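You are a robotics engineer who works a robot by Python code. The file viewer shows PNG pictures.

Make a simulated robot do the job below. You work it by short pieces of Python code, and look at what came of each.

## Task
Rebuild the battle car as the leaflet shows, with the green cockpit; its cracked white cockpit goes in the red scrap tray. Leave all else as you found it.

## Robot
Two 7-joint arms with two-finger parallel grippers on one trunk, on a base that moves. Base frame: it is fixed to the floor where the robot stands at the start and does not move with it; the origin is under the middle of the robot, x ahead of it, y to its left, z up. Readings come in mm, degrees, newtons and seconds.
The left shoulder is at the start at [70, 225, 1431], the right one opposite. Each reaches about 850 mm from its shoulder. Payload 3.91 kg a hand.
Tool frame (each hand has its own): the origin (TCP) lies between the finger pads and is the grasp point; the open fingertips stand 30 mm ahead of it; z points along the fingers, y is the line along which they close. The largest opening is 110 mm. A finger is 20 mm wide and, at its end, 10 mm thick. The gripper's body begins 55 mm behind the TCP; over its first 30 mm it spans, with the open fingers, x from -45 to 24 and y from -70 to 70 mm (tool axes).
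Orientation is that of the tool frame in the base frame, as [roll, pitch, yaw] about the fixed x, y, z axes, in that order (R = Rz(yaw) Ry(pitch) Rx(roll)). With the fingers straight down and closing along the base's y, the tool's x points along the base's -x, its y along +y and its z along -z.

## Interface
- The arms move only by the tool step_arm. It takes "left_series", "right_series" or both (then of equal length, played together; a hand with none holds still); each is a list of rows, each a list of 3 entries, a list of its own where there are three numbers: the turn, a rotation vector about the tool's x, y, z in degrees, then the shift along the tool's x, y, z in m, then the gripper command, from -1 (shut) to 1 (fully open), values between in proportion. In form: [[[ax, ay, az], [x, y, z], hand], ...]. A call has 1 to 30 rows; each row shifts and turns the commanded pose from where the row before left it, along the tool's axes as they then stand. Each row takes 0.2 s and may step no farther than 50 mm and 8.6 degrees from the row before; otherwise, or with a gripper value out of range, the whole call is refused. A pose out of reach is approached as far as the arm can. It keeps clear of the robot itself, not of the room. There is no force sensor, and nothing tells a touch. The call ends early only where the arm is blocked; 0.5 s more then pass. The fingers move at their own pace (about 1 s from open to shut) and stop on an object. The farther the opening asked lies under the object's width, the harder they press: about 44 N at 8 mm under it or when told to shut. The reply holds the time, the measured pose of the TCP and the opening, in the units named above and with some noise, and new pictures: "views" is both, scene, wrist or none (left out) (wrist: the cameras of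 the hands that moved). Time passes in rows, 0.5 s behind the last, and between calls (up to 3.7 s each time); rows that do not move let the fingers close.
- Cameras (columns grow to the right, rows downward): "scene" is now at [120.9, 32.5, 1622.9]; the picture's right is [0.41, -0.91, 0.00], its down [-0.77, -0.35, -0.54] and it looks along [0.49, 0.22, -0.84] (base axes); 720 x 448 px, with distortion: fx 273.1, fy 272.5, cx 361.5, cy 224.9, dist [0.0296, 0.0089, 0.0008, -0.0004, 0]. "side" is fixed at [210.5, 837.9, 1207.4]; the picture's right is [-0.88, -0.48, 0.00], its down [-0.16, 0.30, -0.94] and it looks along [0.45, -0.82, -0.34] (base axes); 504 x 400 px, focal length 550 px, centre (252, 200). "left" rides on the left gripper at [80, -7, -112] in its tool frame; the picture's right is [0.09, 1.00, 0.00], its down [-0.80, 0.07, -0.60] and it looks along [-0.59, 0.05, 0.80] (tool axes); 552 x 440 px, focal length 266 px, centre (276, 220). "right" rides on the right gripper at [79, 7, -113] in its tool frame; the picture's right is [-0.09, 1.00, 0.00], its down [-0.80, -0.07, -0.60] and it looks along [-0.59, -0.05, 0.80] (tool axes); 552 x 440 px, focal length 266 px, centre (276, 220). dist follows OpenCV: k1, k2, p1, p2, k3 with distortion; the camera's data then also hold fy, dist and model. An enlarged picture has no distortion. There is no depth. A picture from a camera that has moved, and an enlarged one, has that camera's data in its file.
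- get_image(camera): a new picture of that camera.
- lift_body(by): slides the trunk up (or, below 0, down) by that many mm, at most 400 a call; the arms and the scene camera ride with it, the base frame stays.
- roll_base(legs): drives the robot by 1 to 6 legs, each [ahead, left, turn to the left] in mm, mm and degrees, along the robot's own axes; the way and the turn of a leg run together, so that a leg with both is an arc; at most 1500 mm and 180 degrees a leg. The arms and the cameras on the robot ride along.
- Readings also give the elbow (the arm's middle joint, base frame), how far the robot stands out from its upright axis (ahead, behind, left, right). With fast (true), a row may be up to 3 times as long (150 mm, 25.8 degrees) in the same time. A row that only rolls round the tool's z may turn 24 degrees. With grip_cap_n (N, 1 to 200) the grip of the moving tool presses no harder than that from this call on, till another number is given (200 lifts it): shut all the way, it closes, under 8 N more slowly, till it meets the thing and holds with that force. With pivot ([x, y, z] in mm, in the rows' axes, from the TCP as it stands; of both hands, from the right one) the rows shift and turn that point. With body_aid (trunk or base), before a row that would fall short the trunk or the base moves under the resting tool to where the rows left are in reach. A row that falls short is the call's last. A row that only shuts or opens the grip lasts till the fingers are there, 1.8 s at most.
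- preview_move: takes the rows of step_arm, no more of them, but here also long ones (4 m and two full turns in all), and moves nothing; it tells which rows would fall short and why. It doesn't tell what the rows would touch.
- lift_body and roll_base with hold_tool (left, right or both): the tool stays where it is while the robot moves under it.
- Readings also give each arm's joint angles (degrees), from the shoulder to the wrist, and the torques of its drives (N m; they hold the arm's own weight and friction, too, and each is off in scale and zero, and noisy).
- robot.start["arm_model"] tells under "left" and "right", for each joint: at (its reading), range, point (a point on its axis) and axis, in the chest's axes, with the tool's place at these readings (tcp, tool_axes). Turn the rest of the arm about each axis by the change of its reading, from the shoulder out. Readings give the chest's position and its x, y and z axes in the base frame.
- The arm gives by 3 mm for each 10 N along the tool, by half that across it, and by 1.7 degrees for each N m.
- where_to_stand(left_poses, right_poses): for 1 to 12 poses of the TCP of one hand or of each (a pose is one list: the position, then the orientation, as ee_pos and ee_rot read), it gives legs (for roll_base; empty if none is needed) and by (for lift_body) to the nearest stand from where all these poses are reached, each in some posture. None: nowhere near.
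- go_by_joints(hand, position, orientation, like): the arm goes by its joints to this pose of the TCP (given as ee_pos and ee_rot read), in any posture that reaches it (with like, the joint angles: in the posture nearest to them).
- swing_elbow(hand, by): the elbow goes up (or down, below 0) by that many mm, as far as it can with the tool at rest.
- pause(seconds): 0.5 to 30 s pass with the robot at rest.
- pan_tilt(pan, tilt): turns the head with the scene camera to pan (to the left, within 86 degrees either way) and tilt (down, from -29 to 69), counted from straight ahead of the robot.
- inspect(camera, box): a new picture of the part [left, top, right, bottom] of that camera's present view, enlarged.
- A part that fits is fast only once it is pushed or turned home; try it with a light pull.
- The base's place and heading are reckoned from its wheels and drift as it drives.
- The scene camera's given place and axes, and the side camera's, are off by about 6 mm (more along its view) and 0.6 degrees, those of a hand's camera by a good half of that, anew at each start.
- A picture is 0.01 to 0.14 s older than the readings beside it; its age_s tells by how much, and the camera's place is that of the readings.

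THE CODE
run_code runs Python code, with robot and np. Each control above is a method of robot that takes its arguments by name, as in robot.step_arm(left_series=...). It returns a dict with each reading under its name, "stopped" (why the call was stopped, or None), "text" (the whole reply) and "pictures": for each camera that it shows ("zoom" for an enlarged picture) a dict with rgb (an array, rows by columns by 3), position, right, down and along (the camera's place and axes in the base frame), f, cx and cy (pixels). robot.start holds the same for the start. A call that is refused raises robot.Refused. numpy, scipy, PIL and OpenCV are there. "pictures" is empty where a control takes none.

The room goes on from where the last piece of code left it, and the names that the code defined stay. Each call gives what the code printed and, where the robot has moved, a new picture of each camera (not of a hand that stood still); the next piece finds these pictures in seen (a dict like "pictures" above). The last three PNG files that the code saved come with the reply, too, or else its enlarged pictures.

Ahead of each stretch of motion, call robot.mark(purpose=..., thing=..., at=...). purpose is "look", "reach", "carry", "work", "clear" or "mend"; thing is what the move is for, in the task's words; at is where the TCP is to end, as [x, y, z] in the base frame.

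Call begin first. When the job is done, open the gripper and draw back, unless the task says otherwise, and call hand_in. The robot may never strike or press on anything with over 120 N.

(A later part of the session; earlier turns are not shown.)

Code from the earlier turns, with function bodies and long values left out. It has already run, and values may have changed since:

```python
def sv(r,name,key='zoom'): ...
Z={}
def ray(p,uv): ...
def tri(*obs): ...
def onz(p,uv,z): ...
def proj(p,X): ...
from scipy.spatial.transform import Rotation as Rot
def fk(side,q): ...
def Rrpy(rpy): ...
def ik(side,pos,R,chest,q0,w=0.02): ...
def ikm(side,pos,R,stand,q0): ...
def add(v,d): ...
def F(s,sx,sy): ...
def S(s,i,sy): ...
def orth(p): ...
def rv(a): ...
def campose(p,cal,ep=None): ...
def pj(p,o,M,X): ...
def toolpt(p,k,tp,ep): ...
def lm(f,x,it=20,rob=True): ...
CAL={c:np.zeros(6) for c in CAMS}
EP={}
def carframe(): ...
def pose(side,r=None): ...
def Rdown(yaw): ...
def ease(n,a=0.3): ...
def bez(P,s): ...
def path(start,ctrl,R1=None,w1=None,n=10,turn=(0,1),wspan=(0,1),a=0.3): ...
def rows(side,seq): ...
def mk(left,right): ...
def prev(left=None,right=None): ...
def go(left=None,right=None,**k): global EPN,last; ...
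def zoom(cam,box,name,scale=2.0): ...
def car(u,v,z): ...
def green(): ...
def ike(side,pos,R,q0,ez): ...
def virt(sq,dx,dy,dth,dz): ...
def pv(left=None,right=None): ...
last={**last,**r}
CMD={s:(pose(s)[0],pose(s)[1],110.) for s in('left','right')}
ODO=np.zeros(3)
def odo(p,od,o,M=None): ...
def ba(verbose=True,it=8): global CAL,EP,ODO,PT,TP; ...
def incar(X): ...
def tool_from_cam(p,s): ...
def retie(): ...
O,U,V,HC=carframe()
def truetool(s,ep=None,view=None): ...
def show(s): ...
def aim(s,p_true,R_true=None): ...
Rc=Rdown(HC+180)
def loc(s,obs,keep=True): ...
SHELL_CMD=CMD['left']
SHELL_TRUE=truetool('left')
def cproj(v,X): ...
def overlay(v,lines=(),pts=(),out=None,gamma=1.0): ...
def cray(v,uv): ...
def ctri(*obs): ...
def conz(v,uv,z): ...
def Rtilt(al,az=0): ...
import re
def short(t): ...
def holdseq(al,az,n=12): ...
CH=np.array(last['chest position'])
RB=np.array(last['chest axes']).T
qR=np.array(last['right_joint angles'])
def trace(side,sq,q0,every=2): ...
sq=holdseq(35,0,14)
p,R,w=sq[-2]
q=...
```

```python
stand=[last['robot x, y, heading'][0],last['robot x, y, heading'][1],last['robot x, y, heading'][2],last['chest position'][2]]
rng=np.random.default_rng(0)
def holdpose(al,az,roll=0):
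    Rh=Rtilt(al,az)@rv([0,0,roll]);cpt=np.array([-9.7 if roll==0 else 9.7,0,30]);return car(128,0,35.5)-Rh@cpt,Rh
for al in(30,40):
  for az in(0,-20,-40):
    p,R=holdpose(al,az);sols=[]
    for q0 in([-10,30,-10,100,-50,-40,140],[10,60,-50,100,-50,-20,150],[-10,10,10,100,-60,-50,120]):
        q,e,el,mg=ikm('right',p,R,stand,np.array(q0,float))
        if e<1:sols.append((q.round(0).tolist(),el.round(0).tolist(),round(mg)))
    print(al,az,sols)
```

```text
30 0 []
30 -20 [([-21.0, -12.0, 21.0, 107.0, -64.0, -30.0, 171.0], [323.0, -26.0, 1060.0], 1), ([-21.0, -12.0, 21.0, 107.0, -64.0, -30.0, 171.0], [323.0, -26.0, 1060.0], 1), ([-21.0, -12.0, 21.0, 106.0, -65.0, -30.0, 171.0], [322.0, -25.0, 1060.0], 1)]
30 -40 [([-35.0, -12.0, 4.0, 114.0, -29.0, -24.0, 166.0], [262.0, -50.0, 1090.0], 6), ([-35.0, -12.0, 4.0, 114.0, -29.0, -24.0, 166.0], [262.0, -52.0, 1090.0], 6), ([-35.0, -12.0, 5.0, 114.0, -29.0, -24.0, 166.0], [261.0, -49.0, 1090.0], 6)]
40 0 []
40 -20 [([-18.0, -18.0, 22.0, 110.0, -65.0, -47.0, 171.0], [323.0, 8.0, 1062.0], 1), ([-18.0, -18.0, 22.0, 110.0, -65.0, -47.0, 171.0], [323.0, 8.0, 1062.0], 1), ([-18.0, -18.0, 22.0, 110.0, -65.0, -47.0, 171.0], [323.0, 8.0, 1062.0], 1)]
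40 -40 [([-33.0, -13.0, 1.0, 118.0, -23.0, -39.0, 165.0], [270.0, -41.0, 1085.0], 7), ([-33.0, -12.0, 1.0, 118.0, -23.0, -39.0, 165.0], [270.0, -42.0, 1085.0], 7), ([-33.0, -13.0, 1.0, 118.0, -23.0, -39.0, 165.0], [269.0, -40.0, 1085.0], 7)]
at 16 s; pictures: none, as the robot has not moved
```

```python
from scipy.spatial import cKDTree
def boxpts(lo,hi,st=7):
    g=[np.linspace(a,b,max(2,int((b-a)/st)+1)) for a,b in zip(lo,hi)];P=np.stack(np.meshgrid(*g),-1).reshape(-1,3)
    return P[((P==np.array(lo))|(P==np.array(hi))).any(1)]
def sph(c,r,n=250):
    v=rng.normal(size=(n,3));return np.array(c)+r*v/np.linalg.norm(v,axis=1)[:,None]
def cyl(r,z0,z1):
    return np.array([[r*np.cos(a),r*np.sin(a),z] for a in np.linspace(0,6.28,30) for z in np.linspace(z0,z1,7)])
def handpts(w):
    return np.vstack([boxpts([-24,-62,-75],[24,62,-55]),boxpts([-27,-58,-112],[27,58,-75]),boxpts([-45,-25,-118],[-24,25,-60]),cyl(42,-160,-112),sph([0,0,-190],58,500),sph([88,0,-124],28),sph([60,0,-140],14,60),
      boxpts([-10,w/2,-55],[10,w/2+17,5],5),boxpts([-10,-w/2-17,-55],[10,-w/2,5],5),boxpts([-10,w/2,5],[10,w/2+10,30],5),boxpts([-10,-w/2-10,5],[10,-w/2,30],5)])
HL=handpts(53)@SHELL_TRUE[1].T+SHELL_TRUE[0]
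cab=np.array([car(*x) for x in np.vstack([boxpts([52,-19,41],[87,19,65],5),boxpts([40,-24,22],[100,24,41],5)])])
TL=cKDTree(np.vstack([HL,HL+[0,0,15],cab,cab+[0,0,15]]));HR=handpts(0)
def holdpose(al,az,roll,u=129):
    Rh=Rtilt(al,az)@rv([0,0,roll]);cs=np.array([[sx*9.5,sy*8.5,30] for sx in(-1,1) for sy in(-1,1)]);z=(cs@Rh.T)[:,2]
    w=np.exp(-(z-z.min())/0.8);cpt=(cs*w[:,None]).sum(0)/w.sum();return car(u,0,35.7)-Rh@cpt,Rh
res=[]
for al in(30,40,50,60):
  for az in(-15,-30,-45,-60):
    for roll in(-180,-135,-90,-60,-30,0):
        p,R=holdpose(al,az,roll);W=HR@R.T+p;cl=TL.query(W)[0].min()
        if cl<14:continue
        q,e,el,mg=ikm('right',p,R,stand,np.array([-20,20,-10,110,-30,-40,100.]))
        if e<1:print(al,az,roll,'clear',round(cl),'lowest',round(np.sort(W[:,2])[0]),q.round(0),el.round(0),round(mg))
```

```text
30 -15 -180 clear 17 lowest 866 [-16.  44. -23. 109. -23.  -5.  25.] [ 482. -233. 1123.] 35
30 -15 -135 clear 14 lowest 884 [-19.  35. -14. 109. -32.  -8.  65.] [ 448. -213. 1101.] 35
30 -15 -90 clear 18 lowest 882 [-22.  24.  -4. 108. -43. -11. 102.] [ 408. -179. 1079.] 36
30 -15 -60 clear 14 lowest 881 [-22.  13.   4. 107. -52. -17. 126.] [ 376. -137. 1064.] 32
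30 -15 -30 clear 18 lowest 884 [-20.   2.  13. 105. -62. -23. 150.] [ 359.  -85. 1053.] 22
30 -15 0 clear 17 lowest 885 [-16. -13.  26. 103. -74. -33. 171.] [ 343.  -10. 1054.] 1
30 -30 -180 clear 16 lowest 866 [-21.  41. -28. 114.  -4. -14.  24.] [ 454. -234. 1119.] 30
30 -30 -90 clear 16 lowest 882 [-30.  20.  -9. 113. -22. -17.  99.] [ 363. -178. 1085.] 31
30 -30 -30 clear 17 lowest 884 [-30.  -3.   7. 112. -41. -24. 145.] [ 303.  -85. 1072.] 20
30 -30 0 clear 16 lowest 885 [-29. -13.  14. 111. -48. -27. 168.] [ 286.  -37. 1075.] 4
30 -45 -180 clear 16 lowest 866 [-22.  35. -36. 115.  18. -22.  18.] [ 428. -215. 1101.] 29
30 -45 -30 clear 15 lowest 884 [-36.  -2.  -6. 116. -12. -21. 142.] [ 277.  -99. 1088.] 21
30 -45 0 clear 16 lowest 885 [-38. -12.  -0. 115. -20. -22. 165.] [ 253.  -55. 1096.] 7
30 -60 -30 clear 15 lowest 884 [-36.  -0. -20. 115.  16. -18. 139.] [ 277. -100. 1089.] 23
40 -15 -180 clear 14 lowest 885 [-11.  43. -23. 112. -32. -19.  31.] [ 497. -223. 1119.] 32
at 16 s; pictures: none, as the robot has not moved
```

```python
TLh=cKDTree(np.vstack([HL,HL+[0,0,15]]))
carpts=np.array([car(*x) for x in np.vstack([boxpts([52,-19,41],[87,19,65],4),boxpts([45,-20,22],[88,20,41],4),boxpts([88,-23,20],[103,23,28],4),boxpts([30,-27,0],[156,27,23],4),boxpts([156,-27,0],[180,27,20],4),boxpts([111,-39,-17],[141,39,13],4)])])
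TC=cKDTree(carpts)
def fkw(side,q):
    p,R,pts=fk(side,q);return RB@p+CH,RB@R,pts@RB.T+CH
def jpath(side,q0,goal,n,w1,wspan=(0,0.6),a=0.25,qinit=None):
    q1,e,el,mg=ikm(side,goal[0],goal[1],stand,np.array(q0 if qinit is None else qinit,float))
    p0,R0,w0=CMD[side];pa,Ra,_=fkw(side,q0);pb,Rb_,_=fkw(side,q1);out=[]
    d0=Rot.from_matrix(R0@Ra.T).as_rotvec();d1=Rot.from_matrix(goal[1]@Rb_.T).as_rotvec()
    for s in ease(n,a):
        p,R,_=fkw(side,q0+(q1-q0)*s);g=np.clip((s-wspan[0])/(wspan[1]-wspan[0]),0,1)
        out.append((p+(1-s)*(p0-pa)+s*(goal[0]-pb),Rot.from_rotvec(d0*(1-s)+d1*s).as_matrix()@R,w0+(w1-w0)*g))
    return out,q1
def clear(sq):
    for i,(p,R,w) in enumerate(sq):
        W=handpts(w)@R.T+p;tip=incar(p+R[:,2]*30)
        print(i+1,'tip',tip.round(0),'L',round(TLh.query(W)[0].min()),'car',round(TC.query(W)[0].min()),'low',round(W[:,2].min()),'xmax',round(W[:,0].max()))
for al,az,roll in((33,-20,-90),(33,-30,-90),(30,-20,-30)):
    p,R=holdpose(al,az,roll);b=-R[:,2].copy();b[2]=0;b/=np.linalg.norm(b)
    sq,q1=jpath('right',qR,(p+b*10+[0,0,14],R),18,0,qinit=[-20,20,-10,110,-30,-40,100.])
    print(al,az,roll,q1.round(0));
    if az==-20 and roll==-90:clear(sq+[(p,R,0)])
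    prev([SHELL_CMD]*19+[(SHELL_CMD[0]+[0,0,15],SHELL_CMD[1],0)],sq+[(p,R,0),(p-[0,0,8],R,0)])
```

```text
33 -20 -90 [-26.  22.  -2. 114. -40. -19. 104.]
1 tip [288. -50.  70.] L 35 car 110 low 919 xmax 705
2 tip [289. -41.  68.] L 35 car 109 low 915 xmax 711
3 tip [290. -27.  65.] L 34 car 108 low 910 xmax 721
4 tip [289.  -8.  61.] L 34 car 105 low 904 xmax 732
5 tip [285.  14.  58.] L 34 car 100 low 899 xmax 745
6 tip [277.  33.  56.] L 35 car 94 low 896 xmax 756
7 tip [266.  48.  55.] L 38 car 87 low 894 xmax 762
8 tip [253.  60.  54.] L 40 car 77 low 893 xmax 769
9 tip [237.  67.  53.] L 42 car 66 low 893 xmax 772
10 tip [220.  69.  52.] L 46 car 54 low 894 xmax 771
11 tip [202.  67.  52.] L 47 car 43 low 893 xmax 767
12 tip [185.  60.  51.] L 37 car 32 low 893 xmax 759
13 tip [169.  49.  51.] L 31 car 25 low 893 xmax 747
14 tip [154.  34.  52.] L 24 car 21 low 893 xmax 731
15 tip [144.  19.  54.] L 18 car 22 low 895 xmax 721
16 tip [138.   8.  55.] L 14 car 24 low 896 xmax 714
17 tip [135.   1.  56.] L 12 car 25 low 898 xmax 709
18 tip [134.  -2.  57.] L 11 car 25 low 898 xmax 708
19 tip [125.   2.  43.] L 17 car 12 low 884 xmax 711
left_series 20 max step 15.0 0.0
right_series 20 max step 19.81766601921087 7.396465596684822
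every row is in reach
33 -30 -90 [-31.  21.  -7. 118. -25. -22. 102.]
left_series 20 max step 15.0 0.0
right_series 20 max step 17.22524267700084 6.541784040130516
every row is in reach
30 -20 -30 [-24.  -1.  14. 111. -59. -24. 150.]
left_series 20 max step 15.0 0.0
right_series 20 max step 20.209992659657168 6.9846033730579515
every row is in reach
at 16 s; pictures: scene, side
```

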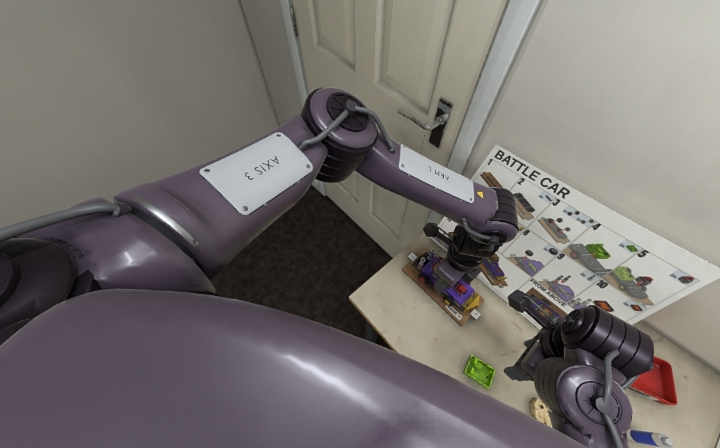

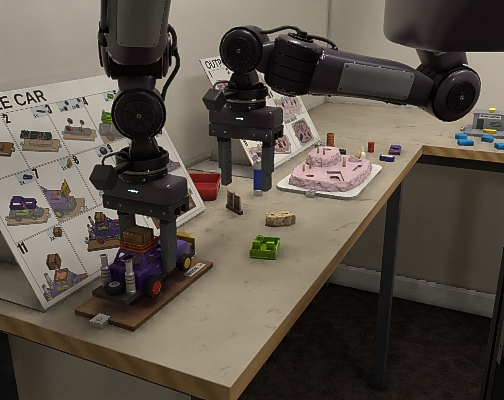

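```python
pH,RH=holdpose(29,-24,-90);bH=-RH[:,2].copy();bH[2]=0;bH/=np.linalg.norm(bH)
offR=CMD['right'][0]-truetool('right',3)[0];print('right cmd-true',offR)
goal=pH+bH*8+[0,0,10]+offR
sq,q1=jpath('right',qR,(goal,RH),18,0,qinit=[-20,20,-10,110,-30,-40,100.])
line=path(CMD['right'],[goal+bH*45+[0,0,12],goal],n=18,a=0.25)
sq=[(0.3*a[0]+0.7*b[0],a[1],a[2]) for a,b in zip(sq,line)]
clear([(p-offR,R,w) for p,R,w in sq]+[(pH,RH,0)])
Lp=path(CMD['left'],[SHELL_CMD[0]],n=3)
prev(Lp,sq+[(pH+offR,RH,0),(pH+offR-[0,0,8],RH,0)])
```

```text
right cmd-true [ 0.6  2.7 -0.4]
1 tip [289. -52.  70.] L 38 car 111 low 919 xmax 703
2 tip [288. -48.  69.] L 37 car 109 low 917 xmax 704
3 tip [284. -42.  67.] L 36 car 104 low 913 xmax 705
4 tip [278. -34.  65.] L 37 car 98 low 908 xmax 707
5 tip [270. -23.  62.] L 41 car 89 low 903 xmax 708
6 tip [260. -14.  60.] L 47 car 79 low 900 xmax 708
7 tip [249.  -7.  59.] L 54 car 70 low 897 xmax 707
8 tip [236.  -0.  57.] L 57 car 59 low 896 xmax 709
9 tip [223.   5.  56.] L 55 car 49 low 896 xmax 710
10 tip [209.   8.  55.] L 47 car 38 low 896 xmax 709
11 tip [195.  10.  54.] L 41 car 29 low 896 xmax 710
12 tip [181.  10.  53.] L 36 car 25 low 894 xmax 709
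13 tip [167.   9.  52.] L 33 car 23 low 894 xmax 706
14 tip [154.   6.  52.] L 25 car 21 low 893 xmax 703
15 tip [144.   3.  52.] L 19 car 21 low 893 xmax 699
16 tip [138.   0.  53.] L 16 car 21 low 892 xmax 700
17 tip [134.  -1.  53.] L 15 car 21 low 890 xmax 701
18 tip [133.  -2.  53.] L 14 car 21 low 890 xmax 701
19 tip [125.   2.  43.] L 19 car 11 low 880 xmax 704
left_series 20 max step 1.894736842105203 0.0
right_series 20 max step 12.806642152267624 7.248913932786718
every row is in reach
at 16 s; pictures: scene, side
```

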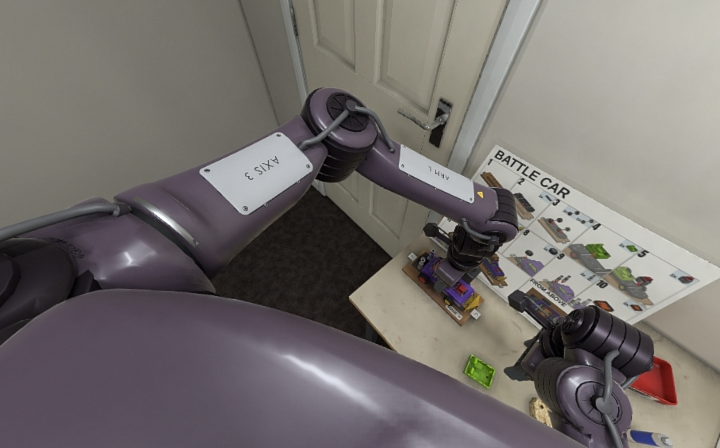

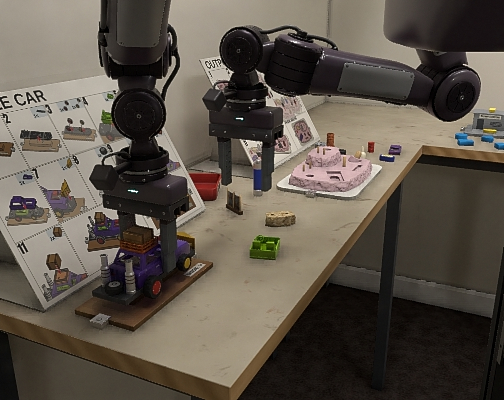

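```python
robot.mark(purpose='reach',thing='engine of the battle car, to hold the chassis down',at=(goal-offR).round().tolist())
r=go(Lp,sq)
p=zoom('right',[170,90,400,273],'r6a',2.5)
p=zoom('side',[110,170,260,320],'d13',3)
p=zoom('scene',[425,255,535,345],'s9',2)
```

```text
left pos [682.3 280.6 882.4] err [-0.6 -2.5 -0.3] rot [179.8, 0.0, 92.4] roterr [0.05, 0.01, -0.04] w 53.0 
  q [81.1, -5.9, -118.5, 69.4, -61.0, 0.7, 53.1] 
  tau [16.46, -2.19, 7.02, -0.26, 0.4, 0.34, 0.02]
right pos [674.1 212.6 917.2] err [-0.3 -2.8  0.3] rot [118.9, -0.1, 158.7] roterr [0.13, 0.06, -0.11] w 0.0 
  q [-23.2, 43.6, -23.2, 115.3, -11.0, -9.4, 114.8] 
  tau [2.8, 3.81, 3.71, 7.46, 0.72, 0.77, 0.0]
t 19.6 stopped None chest [266.0, 135.4, 1342.0]
[]
at 20 s; pictures: scene, right, left, side, r6a.png, d13.png, s9.png
```

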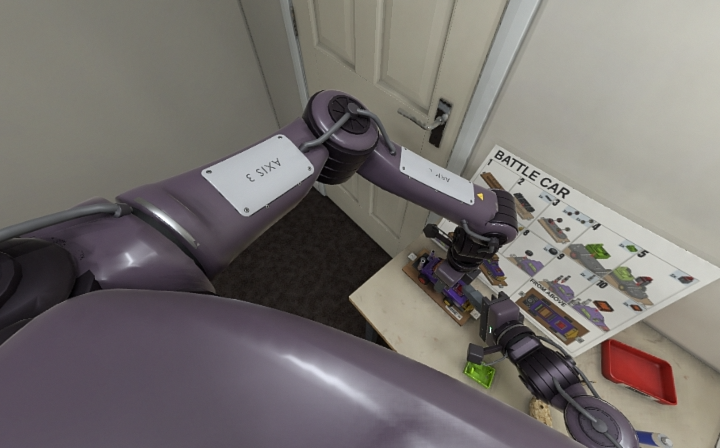

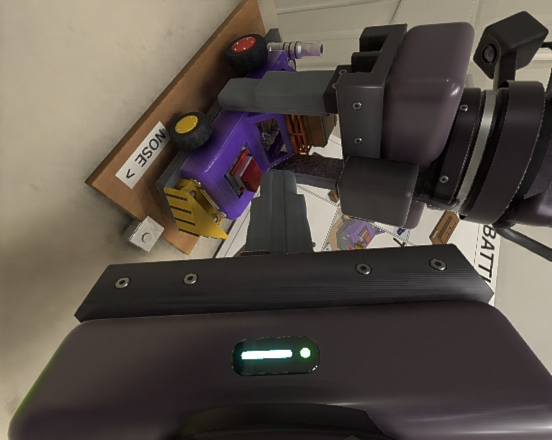

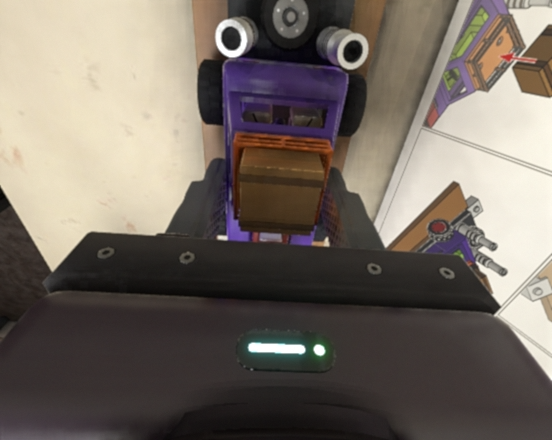

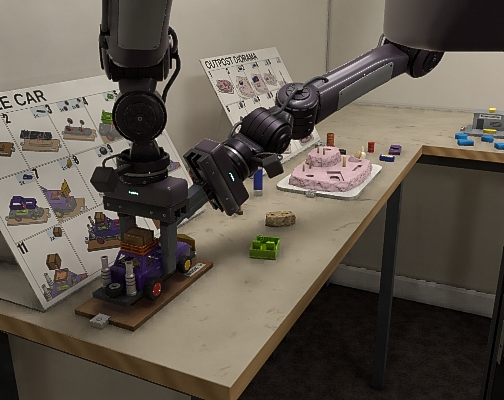

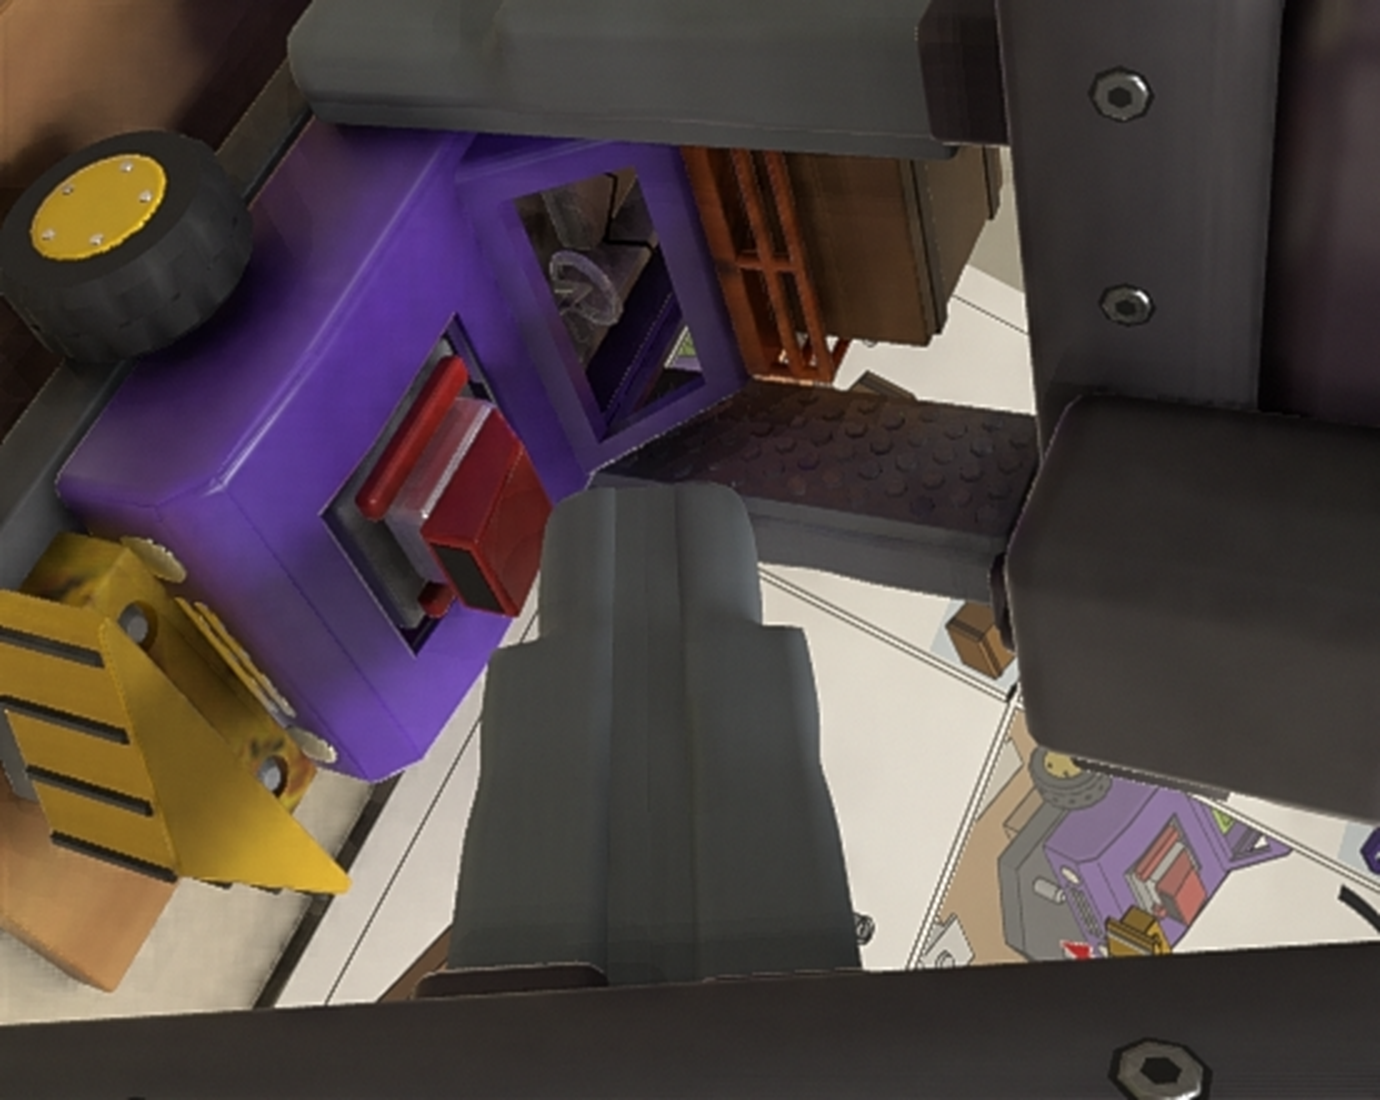

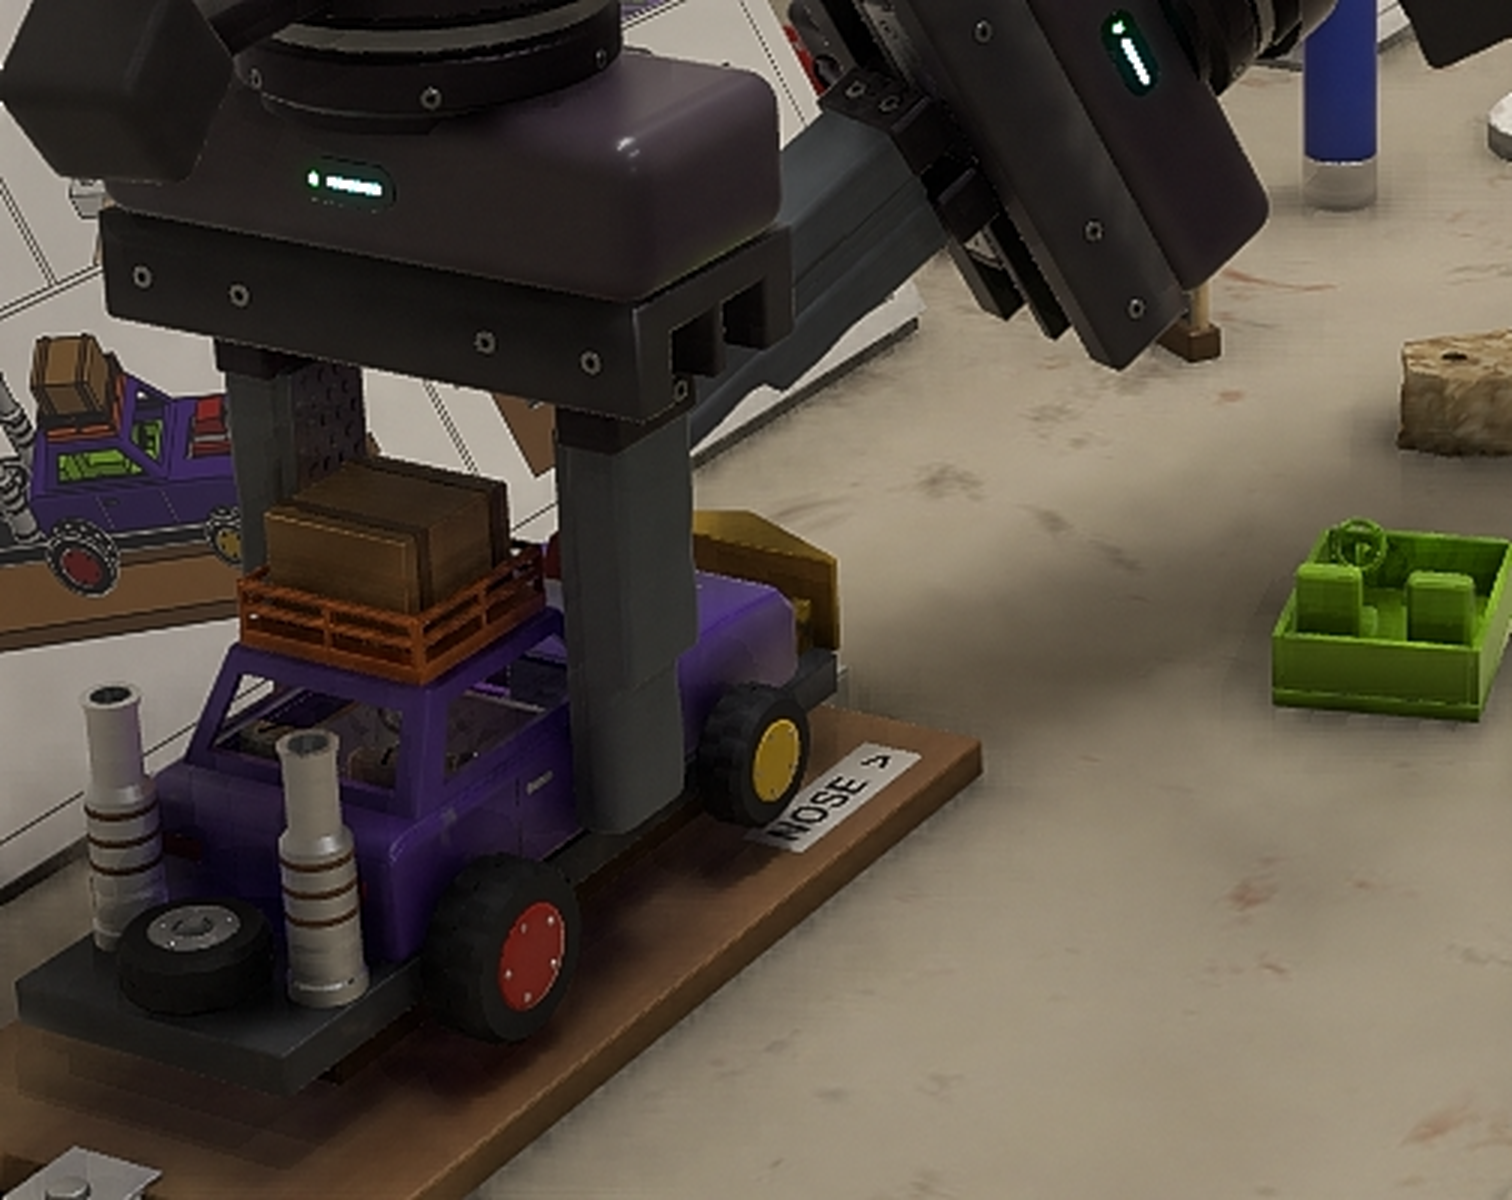

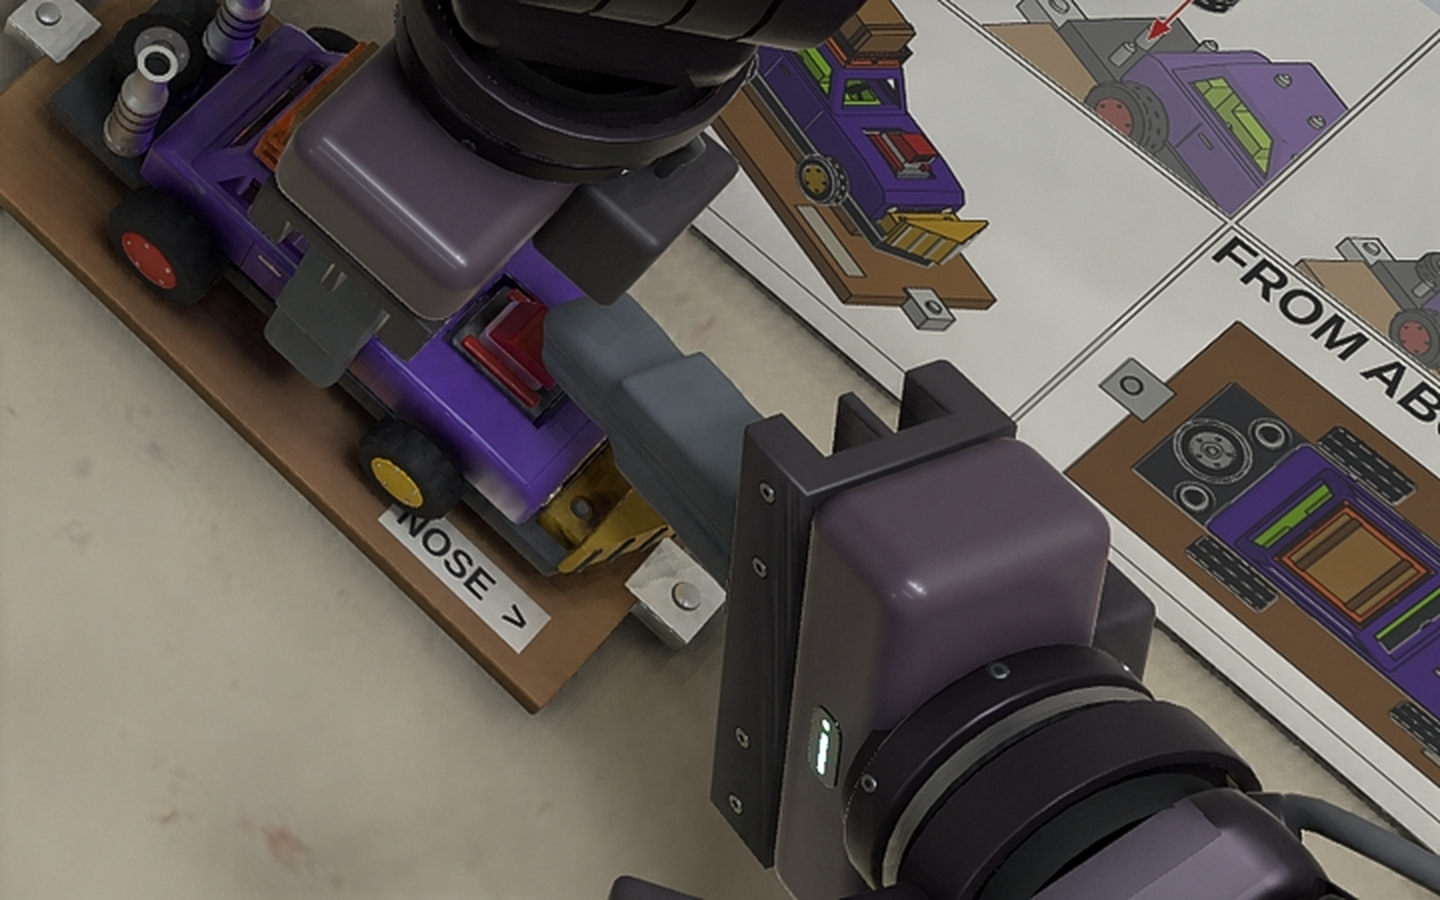

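```python
loc('right',{'r6a':dict(hub_f=(97,206),hole_fn=(320,514),hole_ff=(414,657),hole_rn=(456,314),rpin_n=(134,625),rpin_f=(269,776),plate_ff=(108,990)),'d13':{S('right',0,1):(983,31),S('right',0,-1):(1093,231),S('right',1,-1):(1135,307)}},keep=False)
p,R=truetool('right');print('lower tip edge',incar(p+R@[9.7,-9,29]),incar(p+R@[-9.7,-9,29]),'target',incar(pH+RH@[0,-9,29]))
def jac(side,q):
    p0,R0,_=fk(side,q);J=[]
    for i in range(7):
        d=np.array(q,float);d[i]+=0.01;p,R,_=fk(side,d);J.append(np.r_[RB@(p-p0)/1000,RB@Rot.from_matrix(R@R0.T).as_rotvec()]/np.radians(0.01))
    return np.array(J).T
def force(side,tau0,off=30):
    q=last[side+'_joint angles'];J=jac(side,q);d=np.array(last[side+'_joint torques'])-np.array(tau0);R=pose(side)[1]
    r_=R[:,2]*off/1000;Jp=J[:3]+np.cross(J[3:].T,r_).T;w=1/np.array([0.6,0.6,0.4,0.4,0.15,0.15,0.15])
    F_=np.linalg.lstsq(Jp.T*w[:,None],d*w,rcond=None)[0];print(side,'force by hand (u,v,z) N',np.array([F_@U,F_@V,F_[2]]).round(1));return F_
TAU_R=last['right_joint torques']
tp,tR=aim('right',pH);HOLD0=(tp,tR,0)
robot.mark(purpose='work',thing='engine of the battle car, to hold the chassis down',at=pH.round().tolist())
sq=path(CMD['right'],[tp+[0,0,6],tp-[0,0,4.5]],n=6)
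r=go(None,sq);force('right',TAU_R)
p=zoom('right',[170,90,400,273],'r7a',2.5)
print(incar(tool_from_cam(p,'right')[0]),incar(pH))
```

```text
offset [-0.2, -0.56, -0.11, -0.12, -0.12, 0.02] res [('hub_f', [-2.0, -3.0]), ('hole_fn', [4.0, 1.0]), ('hole_ff', [4.0, -2.0]), ('hole_rn', [-2.0, -1.0]), ('rpin_n', [-0.0, 3.0]), ('rpin_f', [1.0, 1.0]), ('plate_ff', [-2.0, 3.0]), (('S', 0, 1), [-0.0, -1.0]), (('S', 0, -1), [-0.0, -2.0]), (('S', 1, -1), [1.0, -0.0])]
right TCP in car frame [156.16, -11.59, 68.18] tilt (about u, v, z) [53.99, 34.82, 59.23] world [674.4 213.  917.8]
lower tip edge [133.  -11.8  46.3] [141.    5.9  46.3] target [130.   -0.5  35.7]
right pos [676.2 220.4 907.2] err [-0.4 -2.   5.3] rot [118.0, 0.2, 158.7] roterr [0.86, -0.55, -0.11] w 0.0 
  q [-21.3, 41.5, -24.7, 112.4, -10.8, -8.2, 113.0] 
  tau [1.1, 3.94, 1.4, 2.72, -0.19, -0.86, 0.09]
t 20.9 stopped None chest [265.1, 134.8, 1342.2]
[]
right force by hand (u,v,z) N [ -7.5   3.5 -13.5]
[149.5  -9.1  57.6] [149.2  -9.   57.7]
at 21 s; pictures: scene, right, side, r7a.png
```

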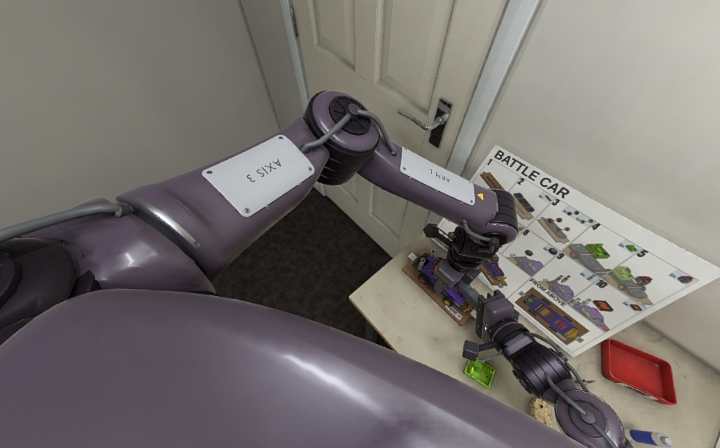

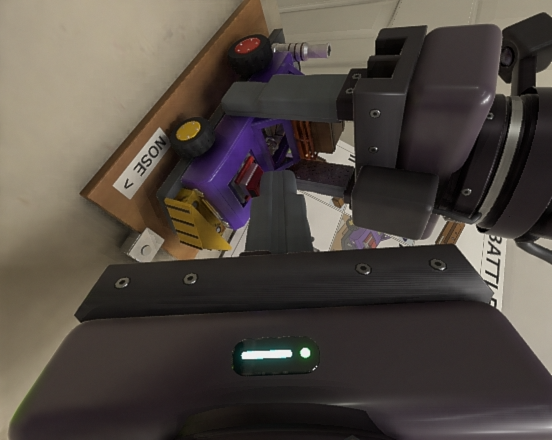

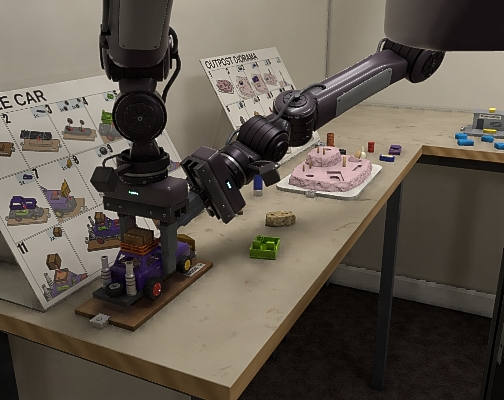

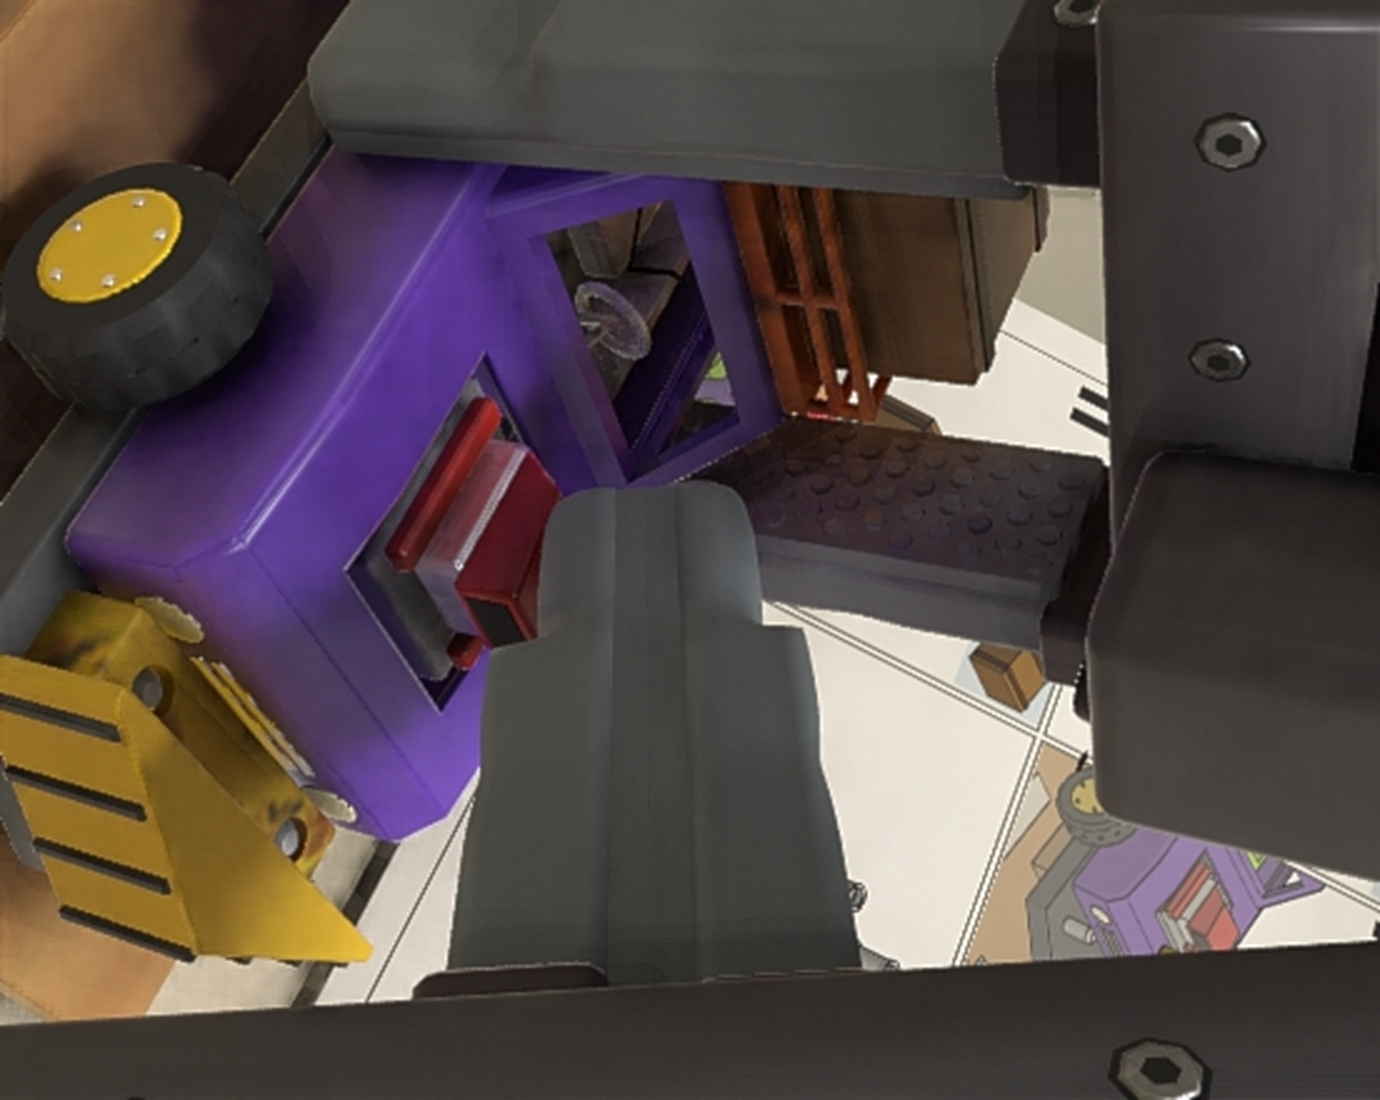

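```python
robot.mark(purpose='work',thing='purple body shell of the battle car',at=(SHELL_TRUE[0]+[0,0,7]).round().tolist())
TAU_L=last['left_joint torques']
Rs=path(CMD['right'],[CMD['right'][0]+bH*2.0+[0,0,-1.8]],n=2)
Lp=[CMD['left']]+path(CMD['left'],[SHELL_CMD[0]+[0,0,7]],n=7,a=0.15)
r=go(Lp,Rs);force('right',TAU_R);force('left',TAU_L,20)
p=zoom('right',[170,90,400,273],'r8a',2.5);print('right',incar(tool_from_cam(p,'right')[0]))
p=zoom('left',[150,10,400,210],'l8a',2.5);print('left',incar(tool_from_cam(p,'left')[0]))
p=zoom('side',[80,200,220,330],'d14',3)
```

```text
left pos [682.2 280.3 890.9] err [-0.7 -2.8  1.2] rot [179.8, 0.2, 92.5] roterr [-0.15, 0.0, 0.06] w 53.0 
  q [81.8, -5.5, -117.8, 70.2, -61.6, 1.0, 53.2] 
  tau [17.01, -0.72, 6.65, -0.32, -0.03, 0.11, 0.04]
right pos [675.8 220.2 906.9] err [-0.1 -0.4  6.8] rot [117.5, 0.3, 158.6] roterr [1.29, -0.82, -0.2] w 0.0 
  q [-21.5, 41.4, -24.7, 112.1, -10.4, -7.5, 112.7] 
  tau [-1.11, 5.43, 1.25, 1.1, -0.6, -1.79, 0.15]
t 22.8 stopped None chest [264.0, 135.1, 1342.1]
[]
right force by hand (u,v,z) N [ -1.5   1.1 -14.3]
left force by hand (u,v,z) N [-2.3  1.4  0.3]
right [149.   -9.1  58. ]
left [89.   0.7 41.5]
at 23 s; pictures: scene, left, side, r8a.png, l8a.png, d14.png
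```

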